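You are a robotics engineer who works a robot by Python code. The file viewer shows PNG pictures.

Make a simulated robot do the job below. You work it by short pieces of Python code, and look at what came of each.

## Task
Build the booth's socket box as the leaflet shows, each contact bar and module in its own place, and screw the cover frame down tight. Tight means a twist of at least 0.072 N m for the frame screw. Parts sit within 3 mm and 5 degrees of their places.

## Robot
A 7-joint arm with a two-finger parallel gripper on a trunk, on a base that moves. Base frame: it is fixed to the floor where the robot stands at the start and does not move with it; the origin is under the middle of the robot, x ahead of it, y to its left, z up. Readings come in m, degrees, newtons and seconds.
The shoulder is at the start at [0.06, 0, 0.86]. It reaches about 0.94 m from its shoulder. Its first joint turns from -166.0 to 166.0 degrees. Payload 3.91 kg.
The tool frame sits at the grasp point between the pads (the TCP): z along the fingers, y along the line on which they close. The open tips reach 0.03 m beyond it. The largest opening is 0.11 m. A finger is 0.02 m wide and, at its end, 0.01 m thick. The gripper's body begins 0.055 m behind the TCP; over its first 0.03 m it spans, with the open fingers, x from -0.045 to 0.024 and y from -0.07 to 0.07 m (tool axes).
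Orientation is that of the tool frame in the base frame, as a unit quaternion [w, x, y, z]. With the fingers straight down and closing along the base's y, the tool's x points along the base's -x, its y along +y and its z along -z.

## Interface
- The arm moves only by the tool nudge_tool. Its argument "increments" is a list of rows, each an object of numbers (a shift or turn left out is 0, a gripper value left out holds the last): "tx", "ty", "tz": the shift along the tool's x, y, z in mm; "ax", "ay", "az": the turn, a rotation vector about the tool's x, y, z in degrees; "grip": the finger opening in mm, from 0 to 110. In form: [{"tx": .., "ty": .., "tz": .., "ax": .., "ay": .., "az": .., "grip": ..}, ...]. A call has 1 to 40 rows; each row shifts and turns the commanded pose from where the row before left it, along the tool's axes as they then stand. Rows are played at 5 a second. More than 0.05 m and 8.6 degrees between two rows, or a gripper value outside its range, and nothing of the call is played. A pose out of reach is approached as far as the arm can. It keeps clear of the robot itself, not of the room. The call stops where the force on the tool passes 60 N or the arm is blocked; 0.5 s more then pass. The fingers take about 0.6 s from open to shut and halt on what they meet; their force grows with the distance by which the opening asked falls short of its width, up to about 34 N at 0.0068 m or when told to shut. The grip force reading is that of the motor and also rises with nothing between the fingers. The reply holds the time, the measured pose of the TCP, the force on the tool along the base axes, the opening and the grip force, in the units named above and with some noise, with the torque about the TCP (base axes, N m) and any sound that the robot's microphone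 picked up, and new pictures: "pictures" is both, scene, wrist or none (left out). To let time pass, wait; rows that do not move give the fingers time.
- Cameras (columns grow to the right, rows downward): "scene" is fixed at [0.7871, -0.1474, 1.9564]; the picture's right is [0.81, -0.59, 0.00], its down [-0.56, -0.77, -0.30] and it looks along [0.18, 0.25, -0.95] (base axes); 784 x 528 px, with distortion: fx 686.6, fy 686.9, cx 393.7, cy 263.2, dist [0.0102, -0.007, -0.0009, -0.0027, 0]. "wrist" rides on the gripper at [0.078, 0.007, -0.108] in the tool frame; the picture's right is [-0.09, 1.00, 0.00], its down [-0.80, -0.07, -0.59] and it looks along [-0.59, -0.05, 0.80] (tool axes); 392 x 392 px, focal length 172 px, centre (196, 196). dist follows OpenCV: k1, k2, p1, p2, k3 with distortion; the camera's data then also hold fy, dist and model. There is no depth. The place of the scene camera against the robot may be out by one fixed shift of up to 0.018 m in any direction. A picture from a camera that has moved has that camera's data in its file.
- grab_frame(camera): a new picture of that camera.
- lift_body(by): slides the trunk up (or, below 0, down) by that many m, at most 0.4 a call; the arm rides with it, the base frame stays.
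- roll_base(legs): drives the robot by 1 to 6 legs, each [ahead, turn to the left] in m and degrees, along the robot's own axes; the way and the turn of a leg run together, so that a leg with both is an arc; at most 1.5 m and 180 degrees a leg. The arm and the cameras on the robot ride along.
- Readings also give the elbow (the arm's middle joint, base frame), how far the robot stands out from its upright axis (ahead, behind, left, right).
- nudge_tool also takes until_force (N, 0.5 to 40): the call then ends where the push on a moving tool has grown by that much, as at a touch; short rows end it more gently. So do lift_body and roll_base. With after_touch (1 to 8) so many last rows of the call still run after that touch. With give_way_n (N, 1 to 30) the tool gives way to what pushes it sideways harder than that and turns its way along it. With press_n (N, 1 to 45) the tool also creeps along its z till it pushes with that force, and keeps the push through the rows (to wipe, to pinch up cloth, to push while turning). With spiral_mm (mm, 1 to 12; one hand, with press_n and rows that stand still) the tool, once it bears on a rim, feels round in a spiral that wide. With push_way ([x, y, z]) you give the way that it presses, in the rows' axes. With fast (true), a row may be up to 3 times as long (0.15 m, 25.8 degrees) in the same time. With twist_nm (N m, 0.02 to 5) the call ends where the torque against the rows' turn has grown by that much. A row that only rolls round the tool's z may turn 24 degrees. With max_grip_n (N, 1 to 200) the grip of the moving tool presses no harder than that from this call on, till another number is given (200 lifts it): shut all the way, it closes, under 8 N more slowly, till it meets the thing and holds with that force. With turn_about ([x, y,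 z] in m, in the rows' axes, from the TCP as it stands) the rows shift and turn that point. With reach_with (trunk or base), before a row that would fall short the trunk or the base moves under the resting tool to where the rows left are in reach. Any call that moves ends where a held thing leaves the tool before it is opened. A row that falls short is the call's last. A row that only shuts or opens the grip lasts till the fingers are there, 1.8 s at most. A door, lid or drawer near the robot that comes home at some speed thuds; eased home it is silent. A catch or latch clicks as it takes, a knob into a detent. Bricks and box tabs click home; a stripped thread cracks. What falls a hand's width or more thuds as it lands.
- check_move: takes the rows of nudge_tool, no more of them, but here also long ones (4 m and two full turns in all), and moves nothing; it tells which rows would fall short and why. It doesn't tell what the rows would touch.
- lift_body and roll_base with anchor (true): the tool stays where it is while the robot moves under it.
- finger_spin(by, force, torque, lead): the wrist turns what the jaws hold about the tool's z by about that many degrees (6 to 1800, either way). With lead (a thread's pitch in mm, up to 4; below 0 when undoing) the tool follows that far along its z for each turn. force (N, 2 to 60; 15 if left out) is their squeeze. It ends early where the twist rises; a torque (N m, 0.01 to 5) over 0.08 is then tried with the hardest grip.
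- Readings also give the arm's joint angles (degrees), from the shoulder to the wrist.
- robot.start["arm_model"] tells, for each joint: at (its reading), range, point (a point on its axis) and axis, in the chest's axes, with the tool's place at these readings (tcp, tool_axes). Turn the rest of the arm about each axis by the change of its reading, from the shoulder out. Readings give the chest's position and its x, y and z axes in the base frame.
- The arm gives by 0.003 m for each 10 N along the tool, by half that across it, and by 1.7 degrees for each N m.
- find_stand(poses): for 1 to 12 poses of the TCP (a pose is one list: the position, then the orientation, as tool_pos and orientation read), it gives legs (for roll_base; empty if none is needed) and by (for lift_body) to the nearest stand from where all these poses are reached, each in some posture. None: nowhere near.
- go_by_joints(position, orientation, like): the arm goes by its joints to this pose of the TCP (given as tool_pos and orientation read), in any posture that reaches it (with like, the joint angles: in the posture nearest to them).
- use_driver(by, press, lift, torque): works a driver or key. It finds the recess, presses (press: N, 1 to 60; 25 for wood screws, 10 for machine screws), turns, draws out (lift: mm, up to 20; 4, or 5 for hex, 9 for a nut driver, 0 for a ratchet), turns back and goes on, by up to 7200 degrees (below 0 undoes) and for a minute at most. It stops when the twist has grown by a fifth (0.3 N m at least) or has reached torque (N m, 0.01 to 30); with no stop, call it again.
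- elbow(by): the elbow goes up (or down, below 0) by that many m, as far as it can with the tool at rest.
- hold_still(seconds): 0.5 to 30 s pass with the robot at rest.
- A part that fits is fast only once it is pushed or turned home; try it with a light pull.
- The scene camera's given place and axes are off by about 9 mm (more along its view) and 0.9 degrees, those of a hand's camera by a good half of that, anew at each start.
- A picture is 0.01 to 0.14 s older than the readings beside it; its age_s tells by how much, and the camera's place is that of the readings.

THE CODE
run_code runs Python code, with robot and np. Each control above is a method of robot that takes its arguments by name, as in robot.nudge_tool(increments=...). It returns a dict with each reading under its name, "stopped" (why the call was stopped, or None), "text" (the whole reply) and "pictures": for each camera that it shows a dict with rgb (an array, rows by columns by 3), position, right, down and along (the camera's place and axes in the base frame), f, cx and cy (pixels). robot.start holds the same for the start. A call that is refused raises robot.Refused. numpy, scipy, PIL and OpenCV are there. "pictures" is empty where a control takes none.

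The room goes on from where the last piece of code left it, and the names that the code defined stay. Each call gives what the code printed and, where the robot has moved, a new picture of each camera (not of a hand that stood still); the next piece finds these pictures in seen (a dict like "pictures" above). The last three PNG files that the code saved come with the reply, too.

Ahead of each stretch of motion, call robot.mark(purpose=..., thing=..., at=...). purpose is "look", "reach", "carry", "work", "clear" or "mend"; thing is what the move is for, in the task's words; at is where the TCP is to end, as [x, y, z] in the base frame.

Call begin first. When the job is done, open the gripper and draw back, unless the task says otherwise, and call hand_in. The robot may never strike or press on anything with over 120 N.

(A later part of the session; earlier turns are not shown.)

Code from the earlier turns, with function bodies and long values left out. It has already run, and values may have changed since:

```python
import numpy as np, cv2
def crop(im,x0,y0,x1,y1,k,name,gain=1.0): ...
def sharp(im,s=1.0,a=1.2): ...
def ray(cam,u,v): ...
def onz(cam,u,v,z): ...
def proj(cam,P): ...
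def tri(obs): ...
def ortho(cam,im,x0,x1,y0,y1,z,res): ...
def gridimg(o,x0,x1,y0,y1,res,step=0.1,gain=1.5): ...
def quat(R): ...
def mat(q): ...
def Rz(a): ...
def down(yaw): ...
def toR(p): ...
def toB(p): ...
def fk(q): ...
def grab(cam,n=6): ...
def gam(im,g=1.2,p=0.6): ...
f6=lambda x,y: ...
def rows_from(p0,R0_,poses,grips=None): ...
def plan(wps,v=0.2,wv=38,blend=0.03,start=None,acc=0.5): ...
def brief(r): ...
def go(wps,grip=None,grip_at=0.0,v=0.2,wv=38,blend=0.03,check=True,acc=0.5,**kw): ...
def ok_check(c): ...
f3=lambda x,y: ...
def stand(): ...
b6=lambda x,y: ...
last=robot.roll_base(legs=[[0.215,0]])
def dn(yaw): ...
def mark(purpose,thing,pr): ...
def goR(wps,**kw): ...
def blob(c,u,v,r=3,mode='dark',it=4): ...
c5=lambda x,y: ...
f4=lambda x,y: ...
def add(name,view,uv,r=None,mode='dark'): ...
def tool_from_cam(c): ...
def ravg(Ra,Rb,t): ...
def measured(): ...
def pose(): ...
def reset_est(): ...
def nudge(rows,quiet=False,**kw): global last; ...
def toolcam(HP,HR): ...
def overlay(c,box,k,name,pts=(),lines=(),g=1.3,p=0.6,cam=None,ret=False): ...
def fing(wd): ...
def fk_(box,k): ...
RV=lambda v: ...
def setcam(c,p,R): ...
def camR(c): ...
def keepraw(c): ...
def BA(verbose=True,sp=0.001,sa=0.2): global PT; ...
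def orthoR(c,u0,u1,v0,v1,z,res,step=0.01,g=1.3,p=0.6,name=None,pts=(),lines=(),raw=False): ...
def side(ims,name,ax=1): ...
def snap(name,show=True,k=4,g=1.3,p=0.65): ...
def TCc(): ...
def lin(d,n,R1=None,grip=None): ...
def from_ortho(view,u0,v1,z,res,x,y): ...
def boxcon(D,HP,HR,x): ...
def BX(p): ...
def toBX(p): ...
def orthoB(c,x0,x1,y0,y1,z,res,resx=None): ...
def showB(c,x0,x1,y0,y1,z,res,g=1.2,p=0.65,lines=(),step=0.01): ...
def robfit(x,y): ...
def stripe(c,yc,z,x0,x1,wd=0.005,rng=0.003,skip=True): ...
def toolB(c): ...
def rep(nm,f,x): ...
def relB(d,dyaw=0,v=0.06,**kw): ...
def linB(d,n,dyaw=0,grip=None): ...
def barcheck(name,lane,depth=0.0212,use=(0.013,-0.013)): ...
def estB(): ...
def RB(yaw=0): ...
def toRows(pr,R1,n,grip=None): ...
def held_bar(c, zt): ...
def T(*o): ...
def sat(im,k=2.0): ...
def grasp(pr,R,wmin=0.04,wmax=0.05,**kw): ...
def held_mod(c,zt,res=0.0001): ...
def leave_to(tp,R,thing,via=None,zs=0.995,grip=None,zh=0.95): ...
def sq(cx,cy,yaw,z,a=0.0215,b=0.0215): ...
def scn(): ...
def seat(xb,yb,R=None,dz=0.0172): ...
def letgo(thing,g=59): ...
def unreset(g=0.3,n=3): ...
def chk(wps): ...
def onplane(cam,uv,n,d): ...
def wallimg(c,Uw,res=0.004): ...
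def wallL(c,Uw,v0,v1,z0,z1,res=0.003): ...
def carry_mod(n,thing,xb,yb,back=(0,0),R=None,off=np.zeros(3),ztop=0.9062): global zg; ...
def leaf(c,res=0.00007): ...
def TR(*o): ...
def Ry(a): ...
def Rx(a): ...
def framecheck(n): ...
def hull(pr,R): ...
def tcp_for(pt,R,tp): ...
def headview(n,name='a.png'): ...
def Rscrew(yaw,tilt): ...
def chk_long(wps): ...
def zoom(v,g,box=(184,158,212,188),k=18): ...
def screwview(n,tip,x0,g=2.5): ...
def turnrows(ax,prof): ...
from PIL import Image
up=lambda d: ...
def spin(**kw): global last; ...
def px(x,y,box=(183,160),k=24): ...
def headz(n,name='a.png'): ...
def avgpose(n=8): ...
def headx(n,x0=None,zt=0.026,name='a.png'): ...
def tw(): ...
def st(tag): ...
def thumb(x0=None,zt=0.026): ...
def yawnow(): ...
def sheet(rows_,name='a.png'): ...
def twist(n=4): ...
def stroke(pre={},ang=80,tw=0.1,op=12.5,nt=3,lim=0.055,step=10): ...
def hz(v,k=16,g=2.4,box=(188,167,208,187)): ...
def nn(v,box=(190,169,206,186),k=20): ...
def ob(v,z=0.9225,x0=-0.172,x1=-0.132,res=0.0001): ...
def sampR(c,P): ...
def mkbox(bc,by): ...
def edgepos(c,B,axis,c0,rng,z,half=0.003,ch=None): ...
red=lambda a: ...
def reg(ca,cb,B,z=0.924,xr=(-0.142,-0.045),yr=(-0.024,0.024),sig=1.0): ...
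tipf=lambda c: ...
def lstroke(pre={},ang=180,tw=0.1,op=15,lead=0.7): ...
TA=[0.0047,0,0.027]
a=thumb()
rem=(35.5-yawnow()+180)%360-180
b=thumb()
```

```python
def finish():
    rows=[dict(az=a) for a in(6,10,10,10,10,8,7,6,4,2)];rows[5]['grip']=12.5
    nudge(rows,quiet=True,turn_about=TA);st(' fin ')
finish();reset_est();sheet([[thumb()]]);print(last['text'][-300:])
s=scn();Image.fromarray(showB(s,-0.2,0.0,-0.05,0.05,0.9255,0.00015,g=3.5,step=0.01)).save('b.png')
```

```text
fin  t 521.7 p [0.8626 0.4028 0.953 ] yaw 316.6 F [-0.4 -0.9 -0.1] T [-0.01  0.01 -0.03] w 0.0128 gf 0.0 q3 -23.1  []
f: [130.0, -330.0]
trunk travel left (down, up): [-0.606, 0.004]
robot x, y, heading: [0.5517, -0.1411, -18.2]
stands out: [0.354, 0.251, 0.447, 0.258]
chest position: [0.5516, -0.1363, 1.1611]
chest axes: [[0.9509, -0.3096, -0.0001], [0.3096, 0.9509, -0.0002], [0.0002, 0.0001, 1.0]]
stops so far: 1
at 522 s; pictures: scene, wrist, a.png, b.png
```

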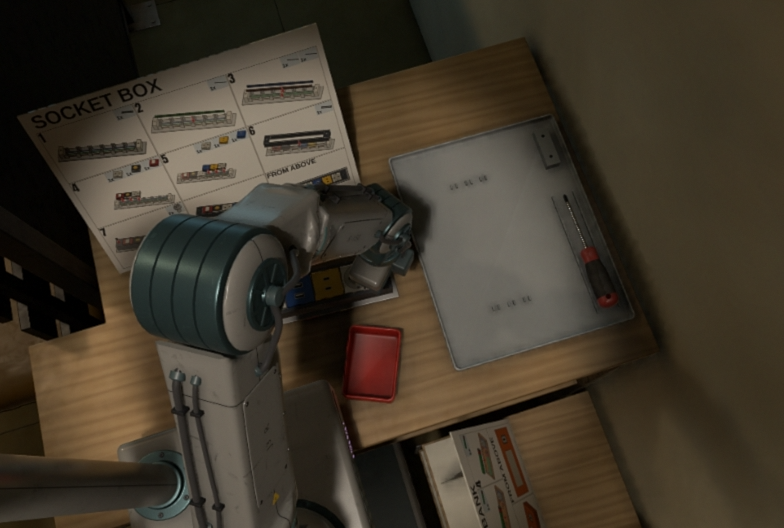

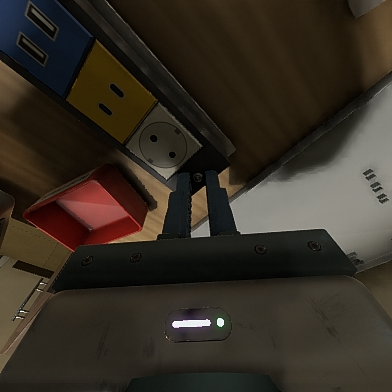

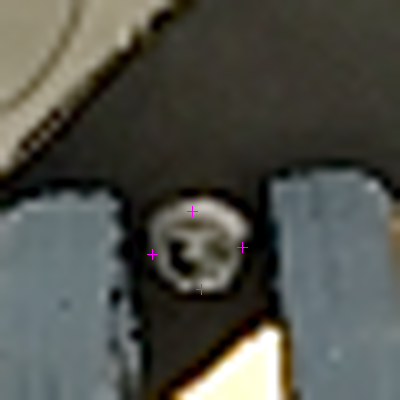

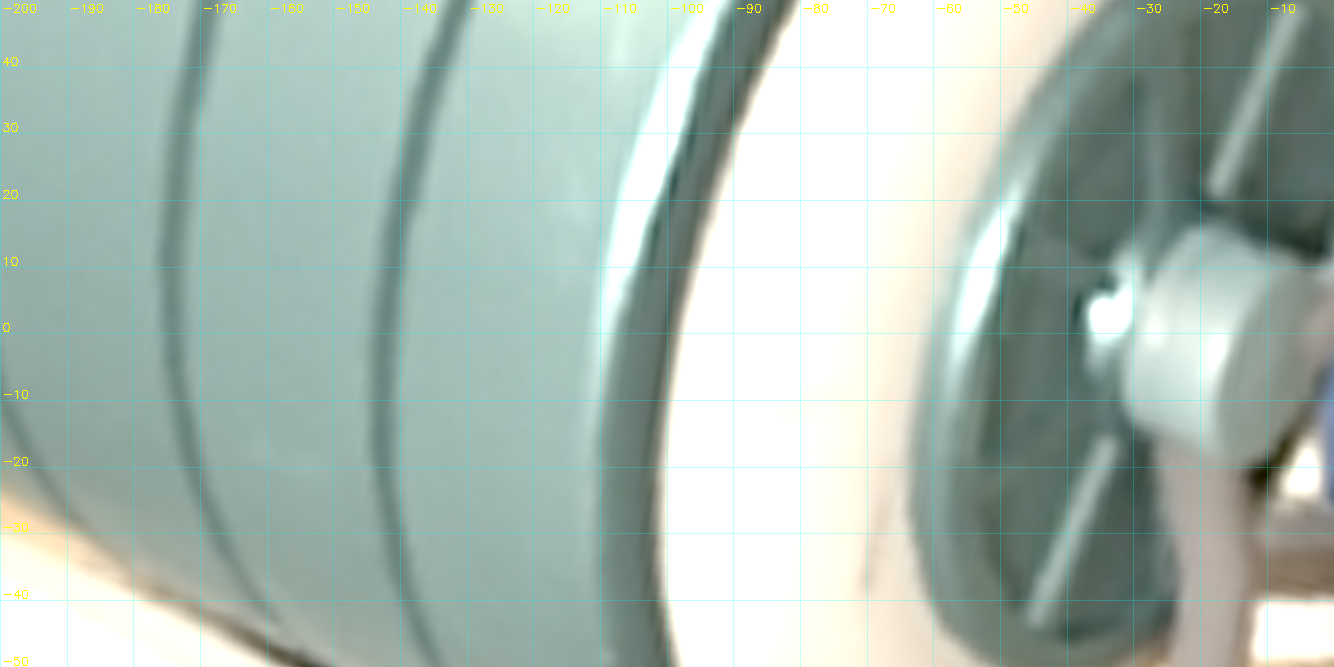

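```python
SL=np.array([0.5526,0.4288]);R1=dn(215);t1=tcp_for([SL[0],SL[1],0.9595],R1,[0.0047,0,0])
mark('reach','frame screw',[t1[0],t1[1],0.953])
p_,R_=pose();p_=toR(p_)
goR([(p_+[0,0,0.025],dn(-36)),([0.80,0.41,0.995],dn(60)),([0.68,0.42,0.995],dn(150)),([t1[0],t1[1],0.982],dn(212)),(t1,R1)],v=0.2,wv=42,blend=0.02,acc=0.4,quiet=True);st('over')
c=headx('w10',zt=0.0325)
```

```text
over t 528.9 p [0.5477 0.4277 0.9588] yaw 215.0 F [-0.8 -0.4  0. ] T [-0.03  0.01 -0.06] w 0.0128 gf 0.1 q3 34.1  []
w10 [0.5481 0.4274 0.9588]
at 529 s; pictures: scene, wrist, a.png
```

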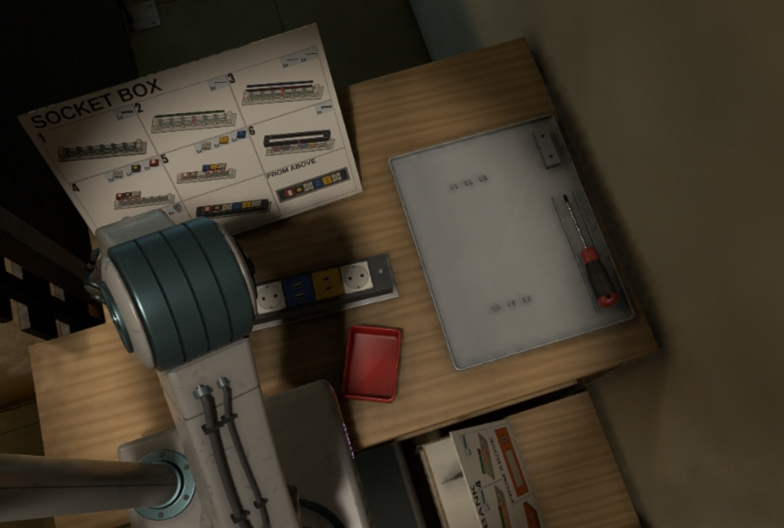

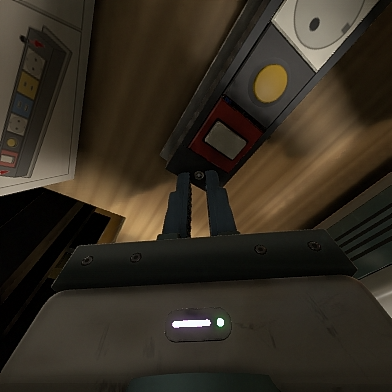

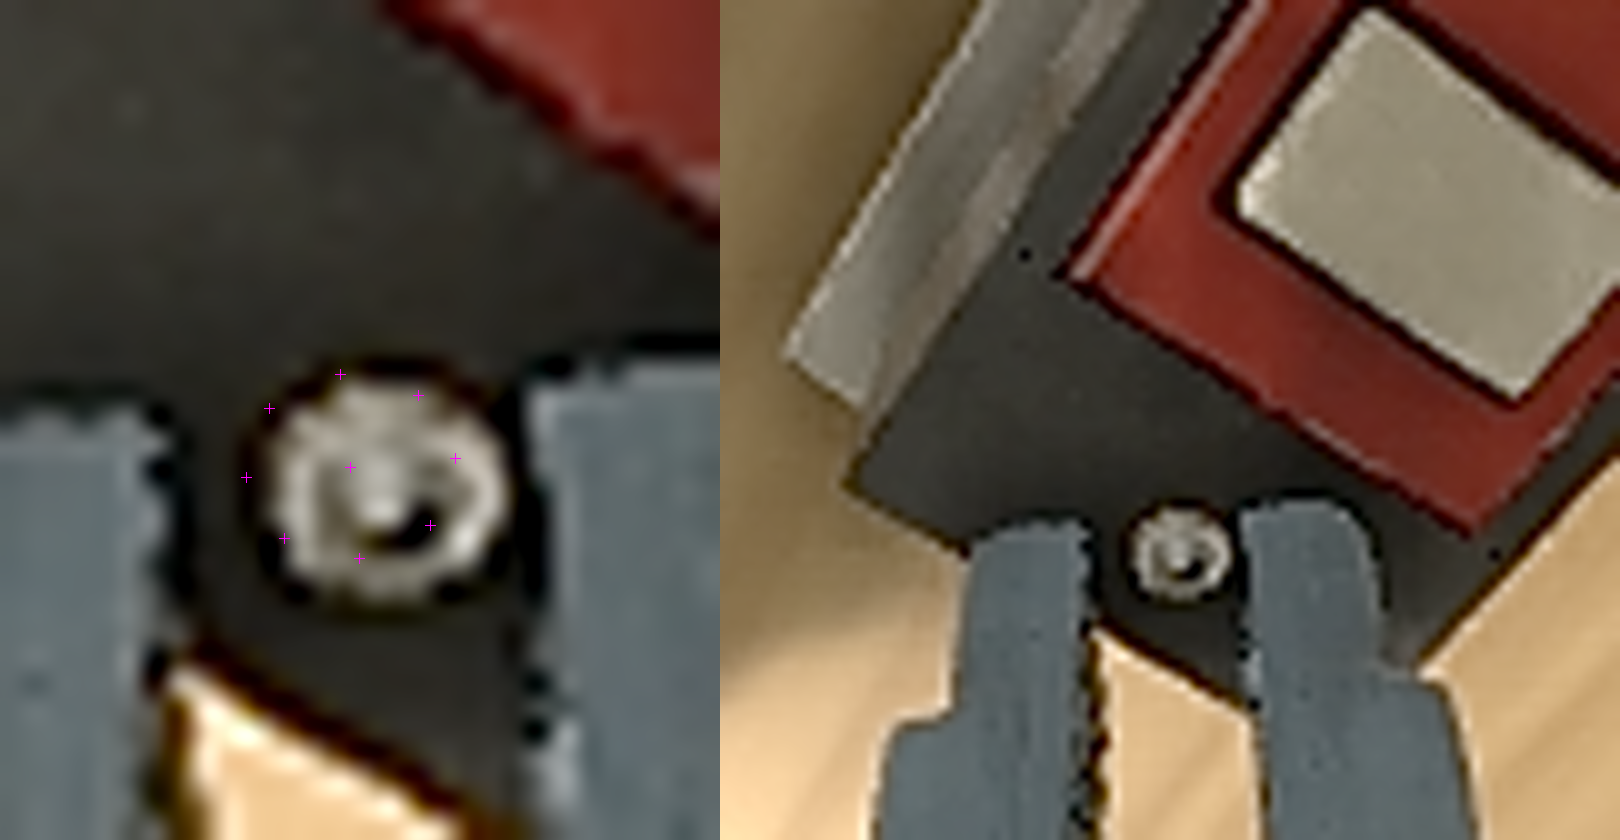

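```python
nudge([dict(tx=-0.8,ty=1.1,tz=1.5),dict(tx=-0.2,ty=0.2,tz=2.0)]+[dict(tz=0.5)]*10,quiet=True,until_force=2.0);st('touch');a=thumb()
ims=[a]
if toR(pose()[0])[2]<0.9538:
    mark('work','frame screw',toR(pose()[0]))
    nudge([dict(tz=-0.5,grip=0),{},{}],quiet=True);st(' shut');ims.append(thumb())
    nudge([dict(az=6)]*6,quiet=True,turn_about=TA,twist_nm=0.10);st(' fwd ');twist(1);ims.append(thumb())
sheet([ims])
```

```text
touch t 531.7 p [0.5477 0.4234 0.9531] yaw 215.0 F [0.3 0.2 0.9] T [ 0.   -0.01  0.01] w 0.0128 gf 0.1 q3 33.1 stopped in row 12: the force on the tool changed by as much as was asked; the commanded pose now lies on the row's line, as far along as the tool got []
 shut t 532.7 p [0.5483 0.4246 0.953 ] yaw 214.9 F [-0.7  2.6  0.8] T [ 0.04 -0.01  0.01] w 0.0079 gf 34.2 q3 33.0  []
 fwd  t 534.6 p [0.5476 0.4264 0.9525] yaw 195.1 F [0.1 0.3 1.6] T [ 0.02  0.04 -0.04] w 0.0077 gf 33.9 q3 29.1 stopped in row 4: the torque grew by the amount asked; the commanded pose is now the measured one []
  twist [-0.041] mean -0.041 F [0.1 0.3 1.6]
at 535 s; pictures: scene, wrist, a.png
```

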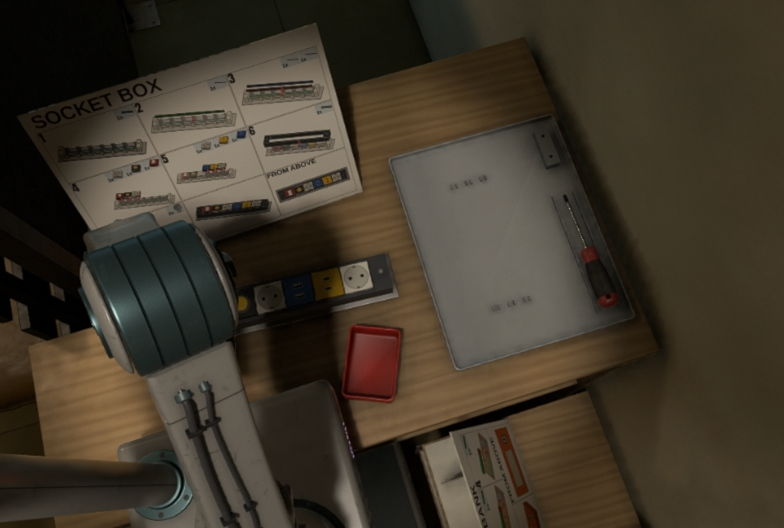

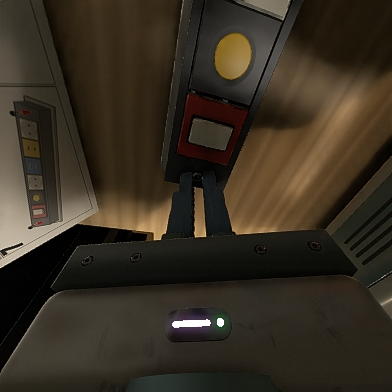

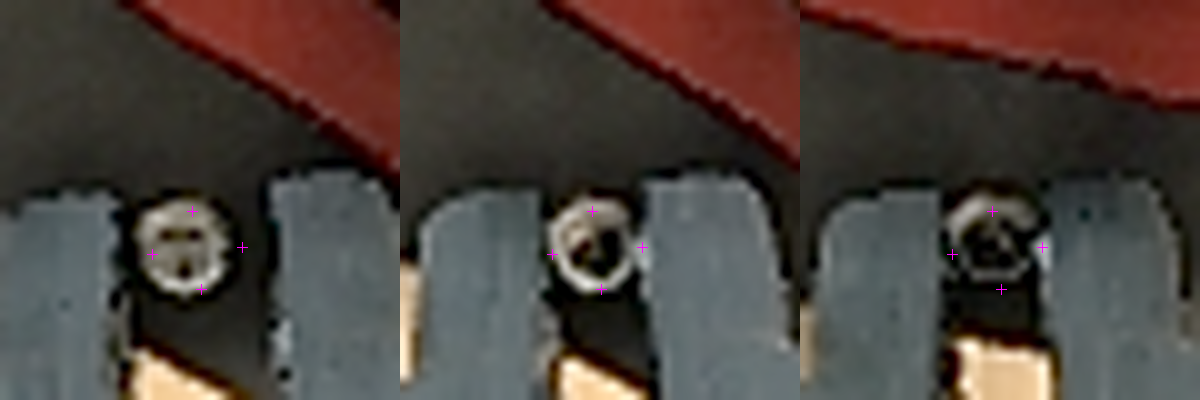

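```python
rows=[dict(az=a) for a in(6,10,10,10,8,7,6,4,3,1)];rows[0]['tz']=-0.4;rows[5]['grip']=12.5
nudge(rows,quiet=True,turn_about=TA);st(' fin ');reset_est();sheet([[thumb()]]);print(last['text'][-200:])
```

```text
fin  t 536.9 p [0.5487 0.4307 0.9533] yaw 130.4 F [-0.1  0.3  0.3] T [ 0.01 -0.03 -0.01] w 0.0129 gf 0.2 q3 14.0  []
 -0.1411, -18.2]
stands out: [0.25, 0.251, 0.449, 0.258]
chest position: [0.5515, -0.1362, 1.161]
chest axes: [[0.9509, -0.3095, 0.0], [0.3095, 0.9509, -0.0002], [0.0001, 0.0002, 1.0]]
stops so far: 1
at 537 s; pictures: scene, wrist, a.png
```

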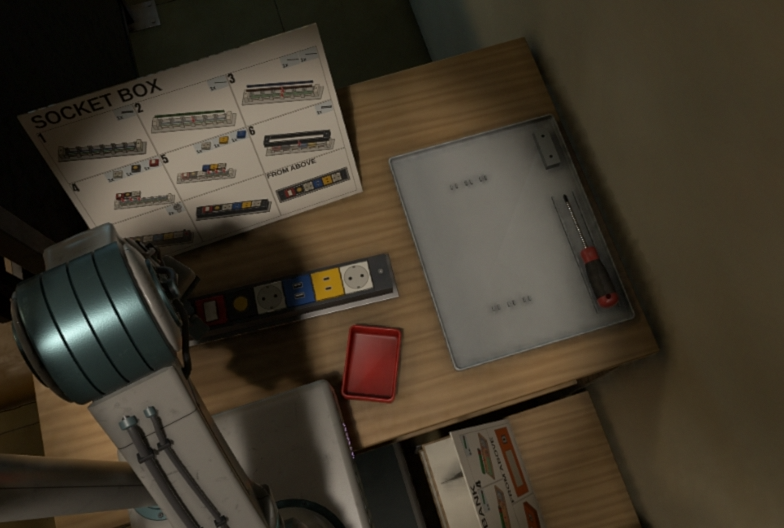

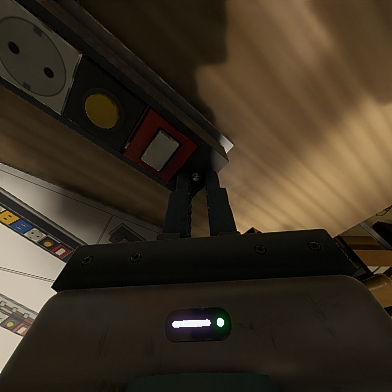

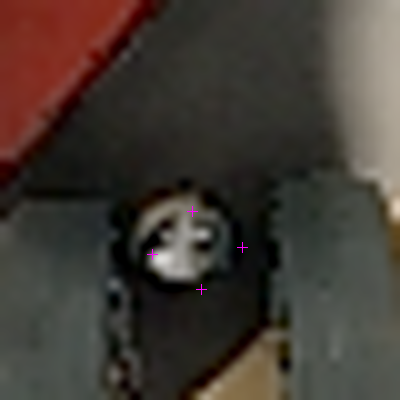

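```python
p_,R_=pose();p_=toR(p_);end=[0.60,0.42,1.10]
mark('clear','socket box',end)
goR([(p_+[0,0,0.035],R_),(end,dn(165))],v=0.16,wv=38,blend=0.02,acc=0.3,grip=70,grip_at=0.4,quiet=True);st('clear')
c=snap('fin',show=False);c['rgb']=grab('wrist',12)['rgb'];s=scn()
side([showB(c,-0.19,0.19,-0.05,0.05,0.9235,0.00025,g=2.0,step=0),showB(s,-0.19,0.19,-0.05,0.05,0.9235,0.00025,g=2.2,step=0)],'a.png',0)
crop(gam(s['rgb'],1.5,0.7),255,150,365,215,10,'b.png')
```

```text
clear t 539.1 p [0.6005 0.4215 1.1006] yaw 164.9 F [ 0.9 -1.   0.7] T [-0.01  0.03  0.  ] w 0.07 gf 0.1 q3 32.4  []
at 539 s; pictures: scene, wrist, a.png, b.png
```

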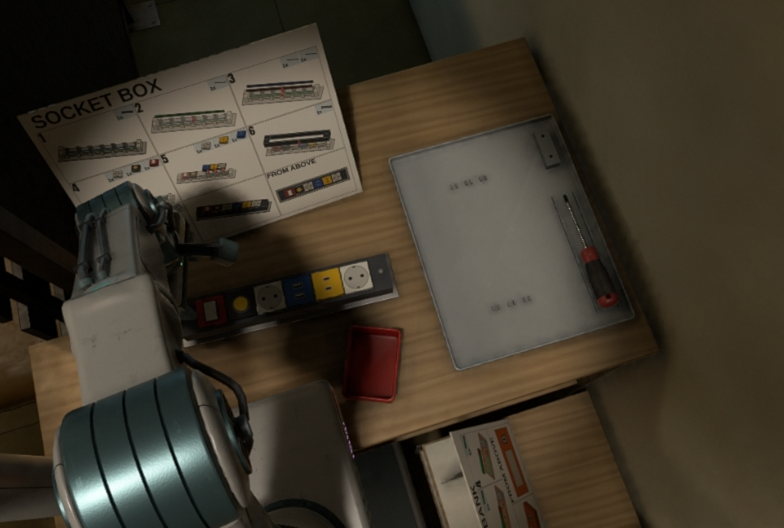

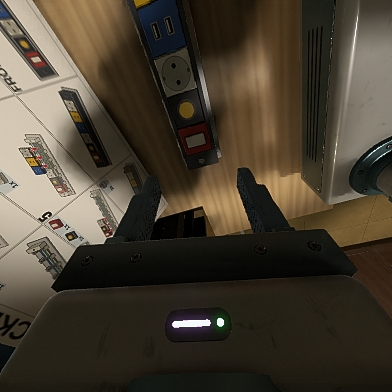

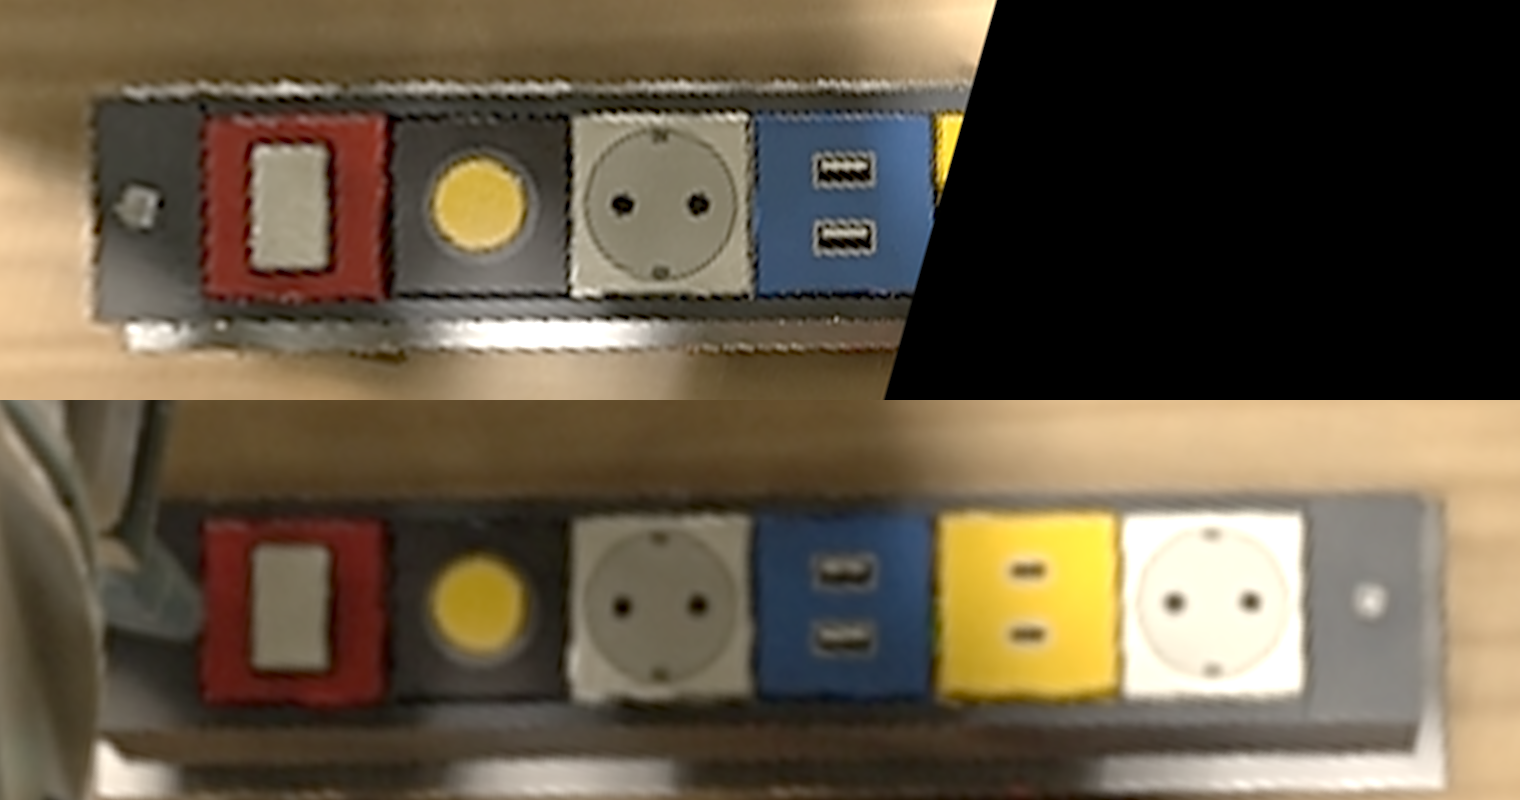

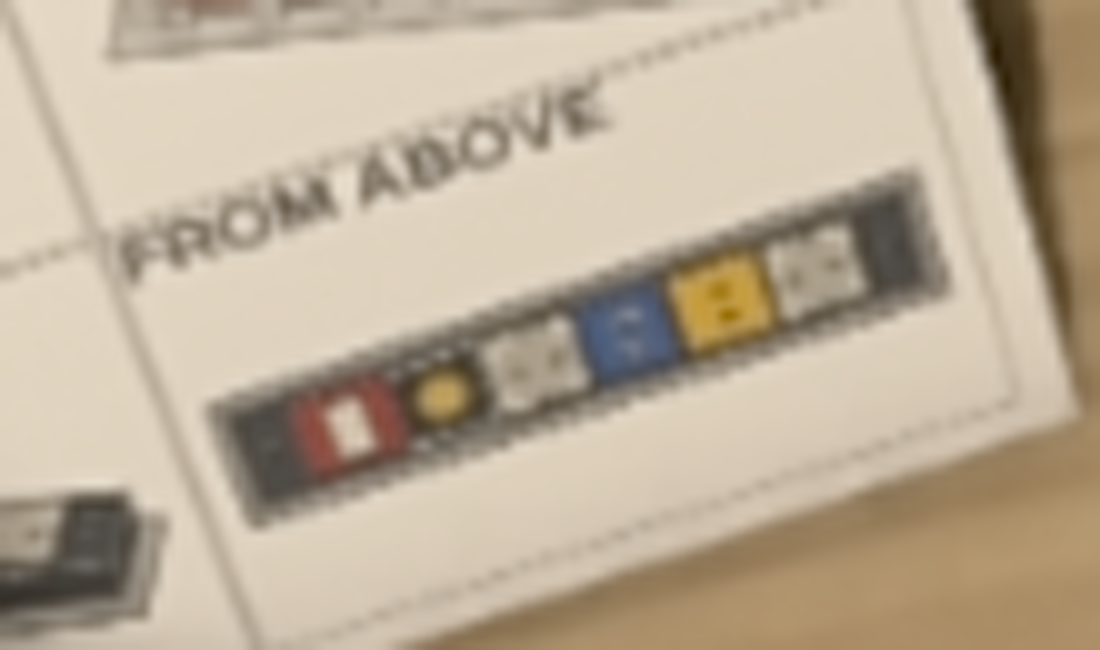

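Request:
hand_in()

```text
Handed in.
```

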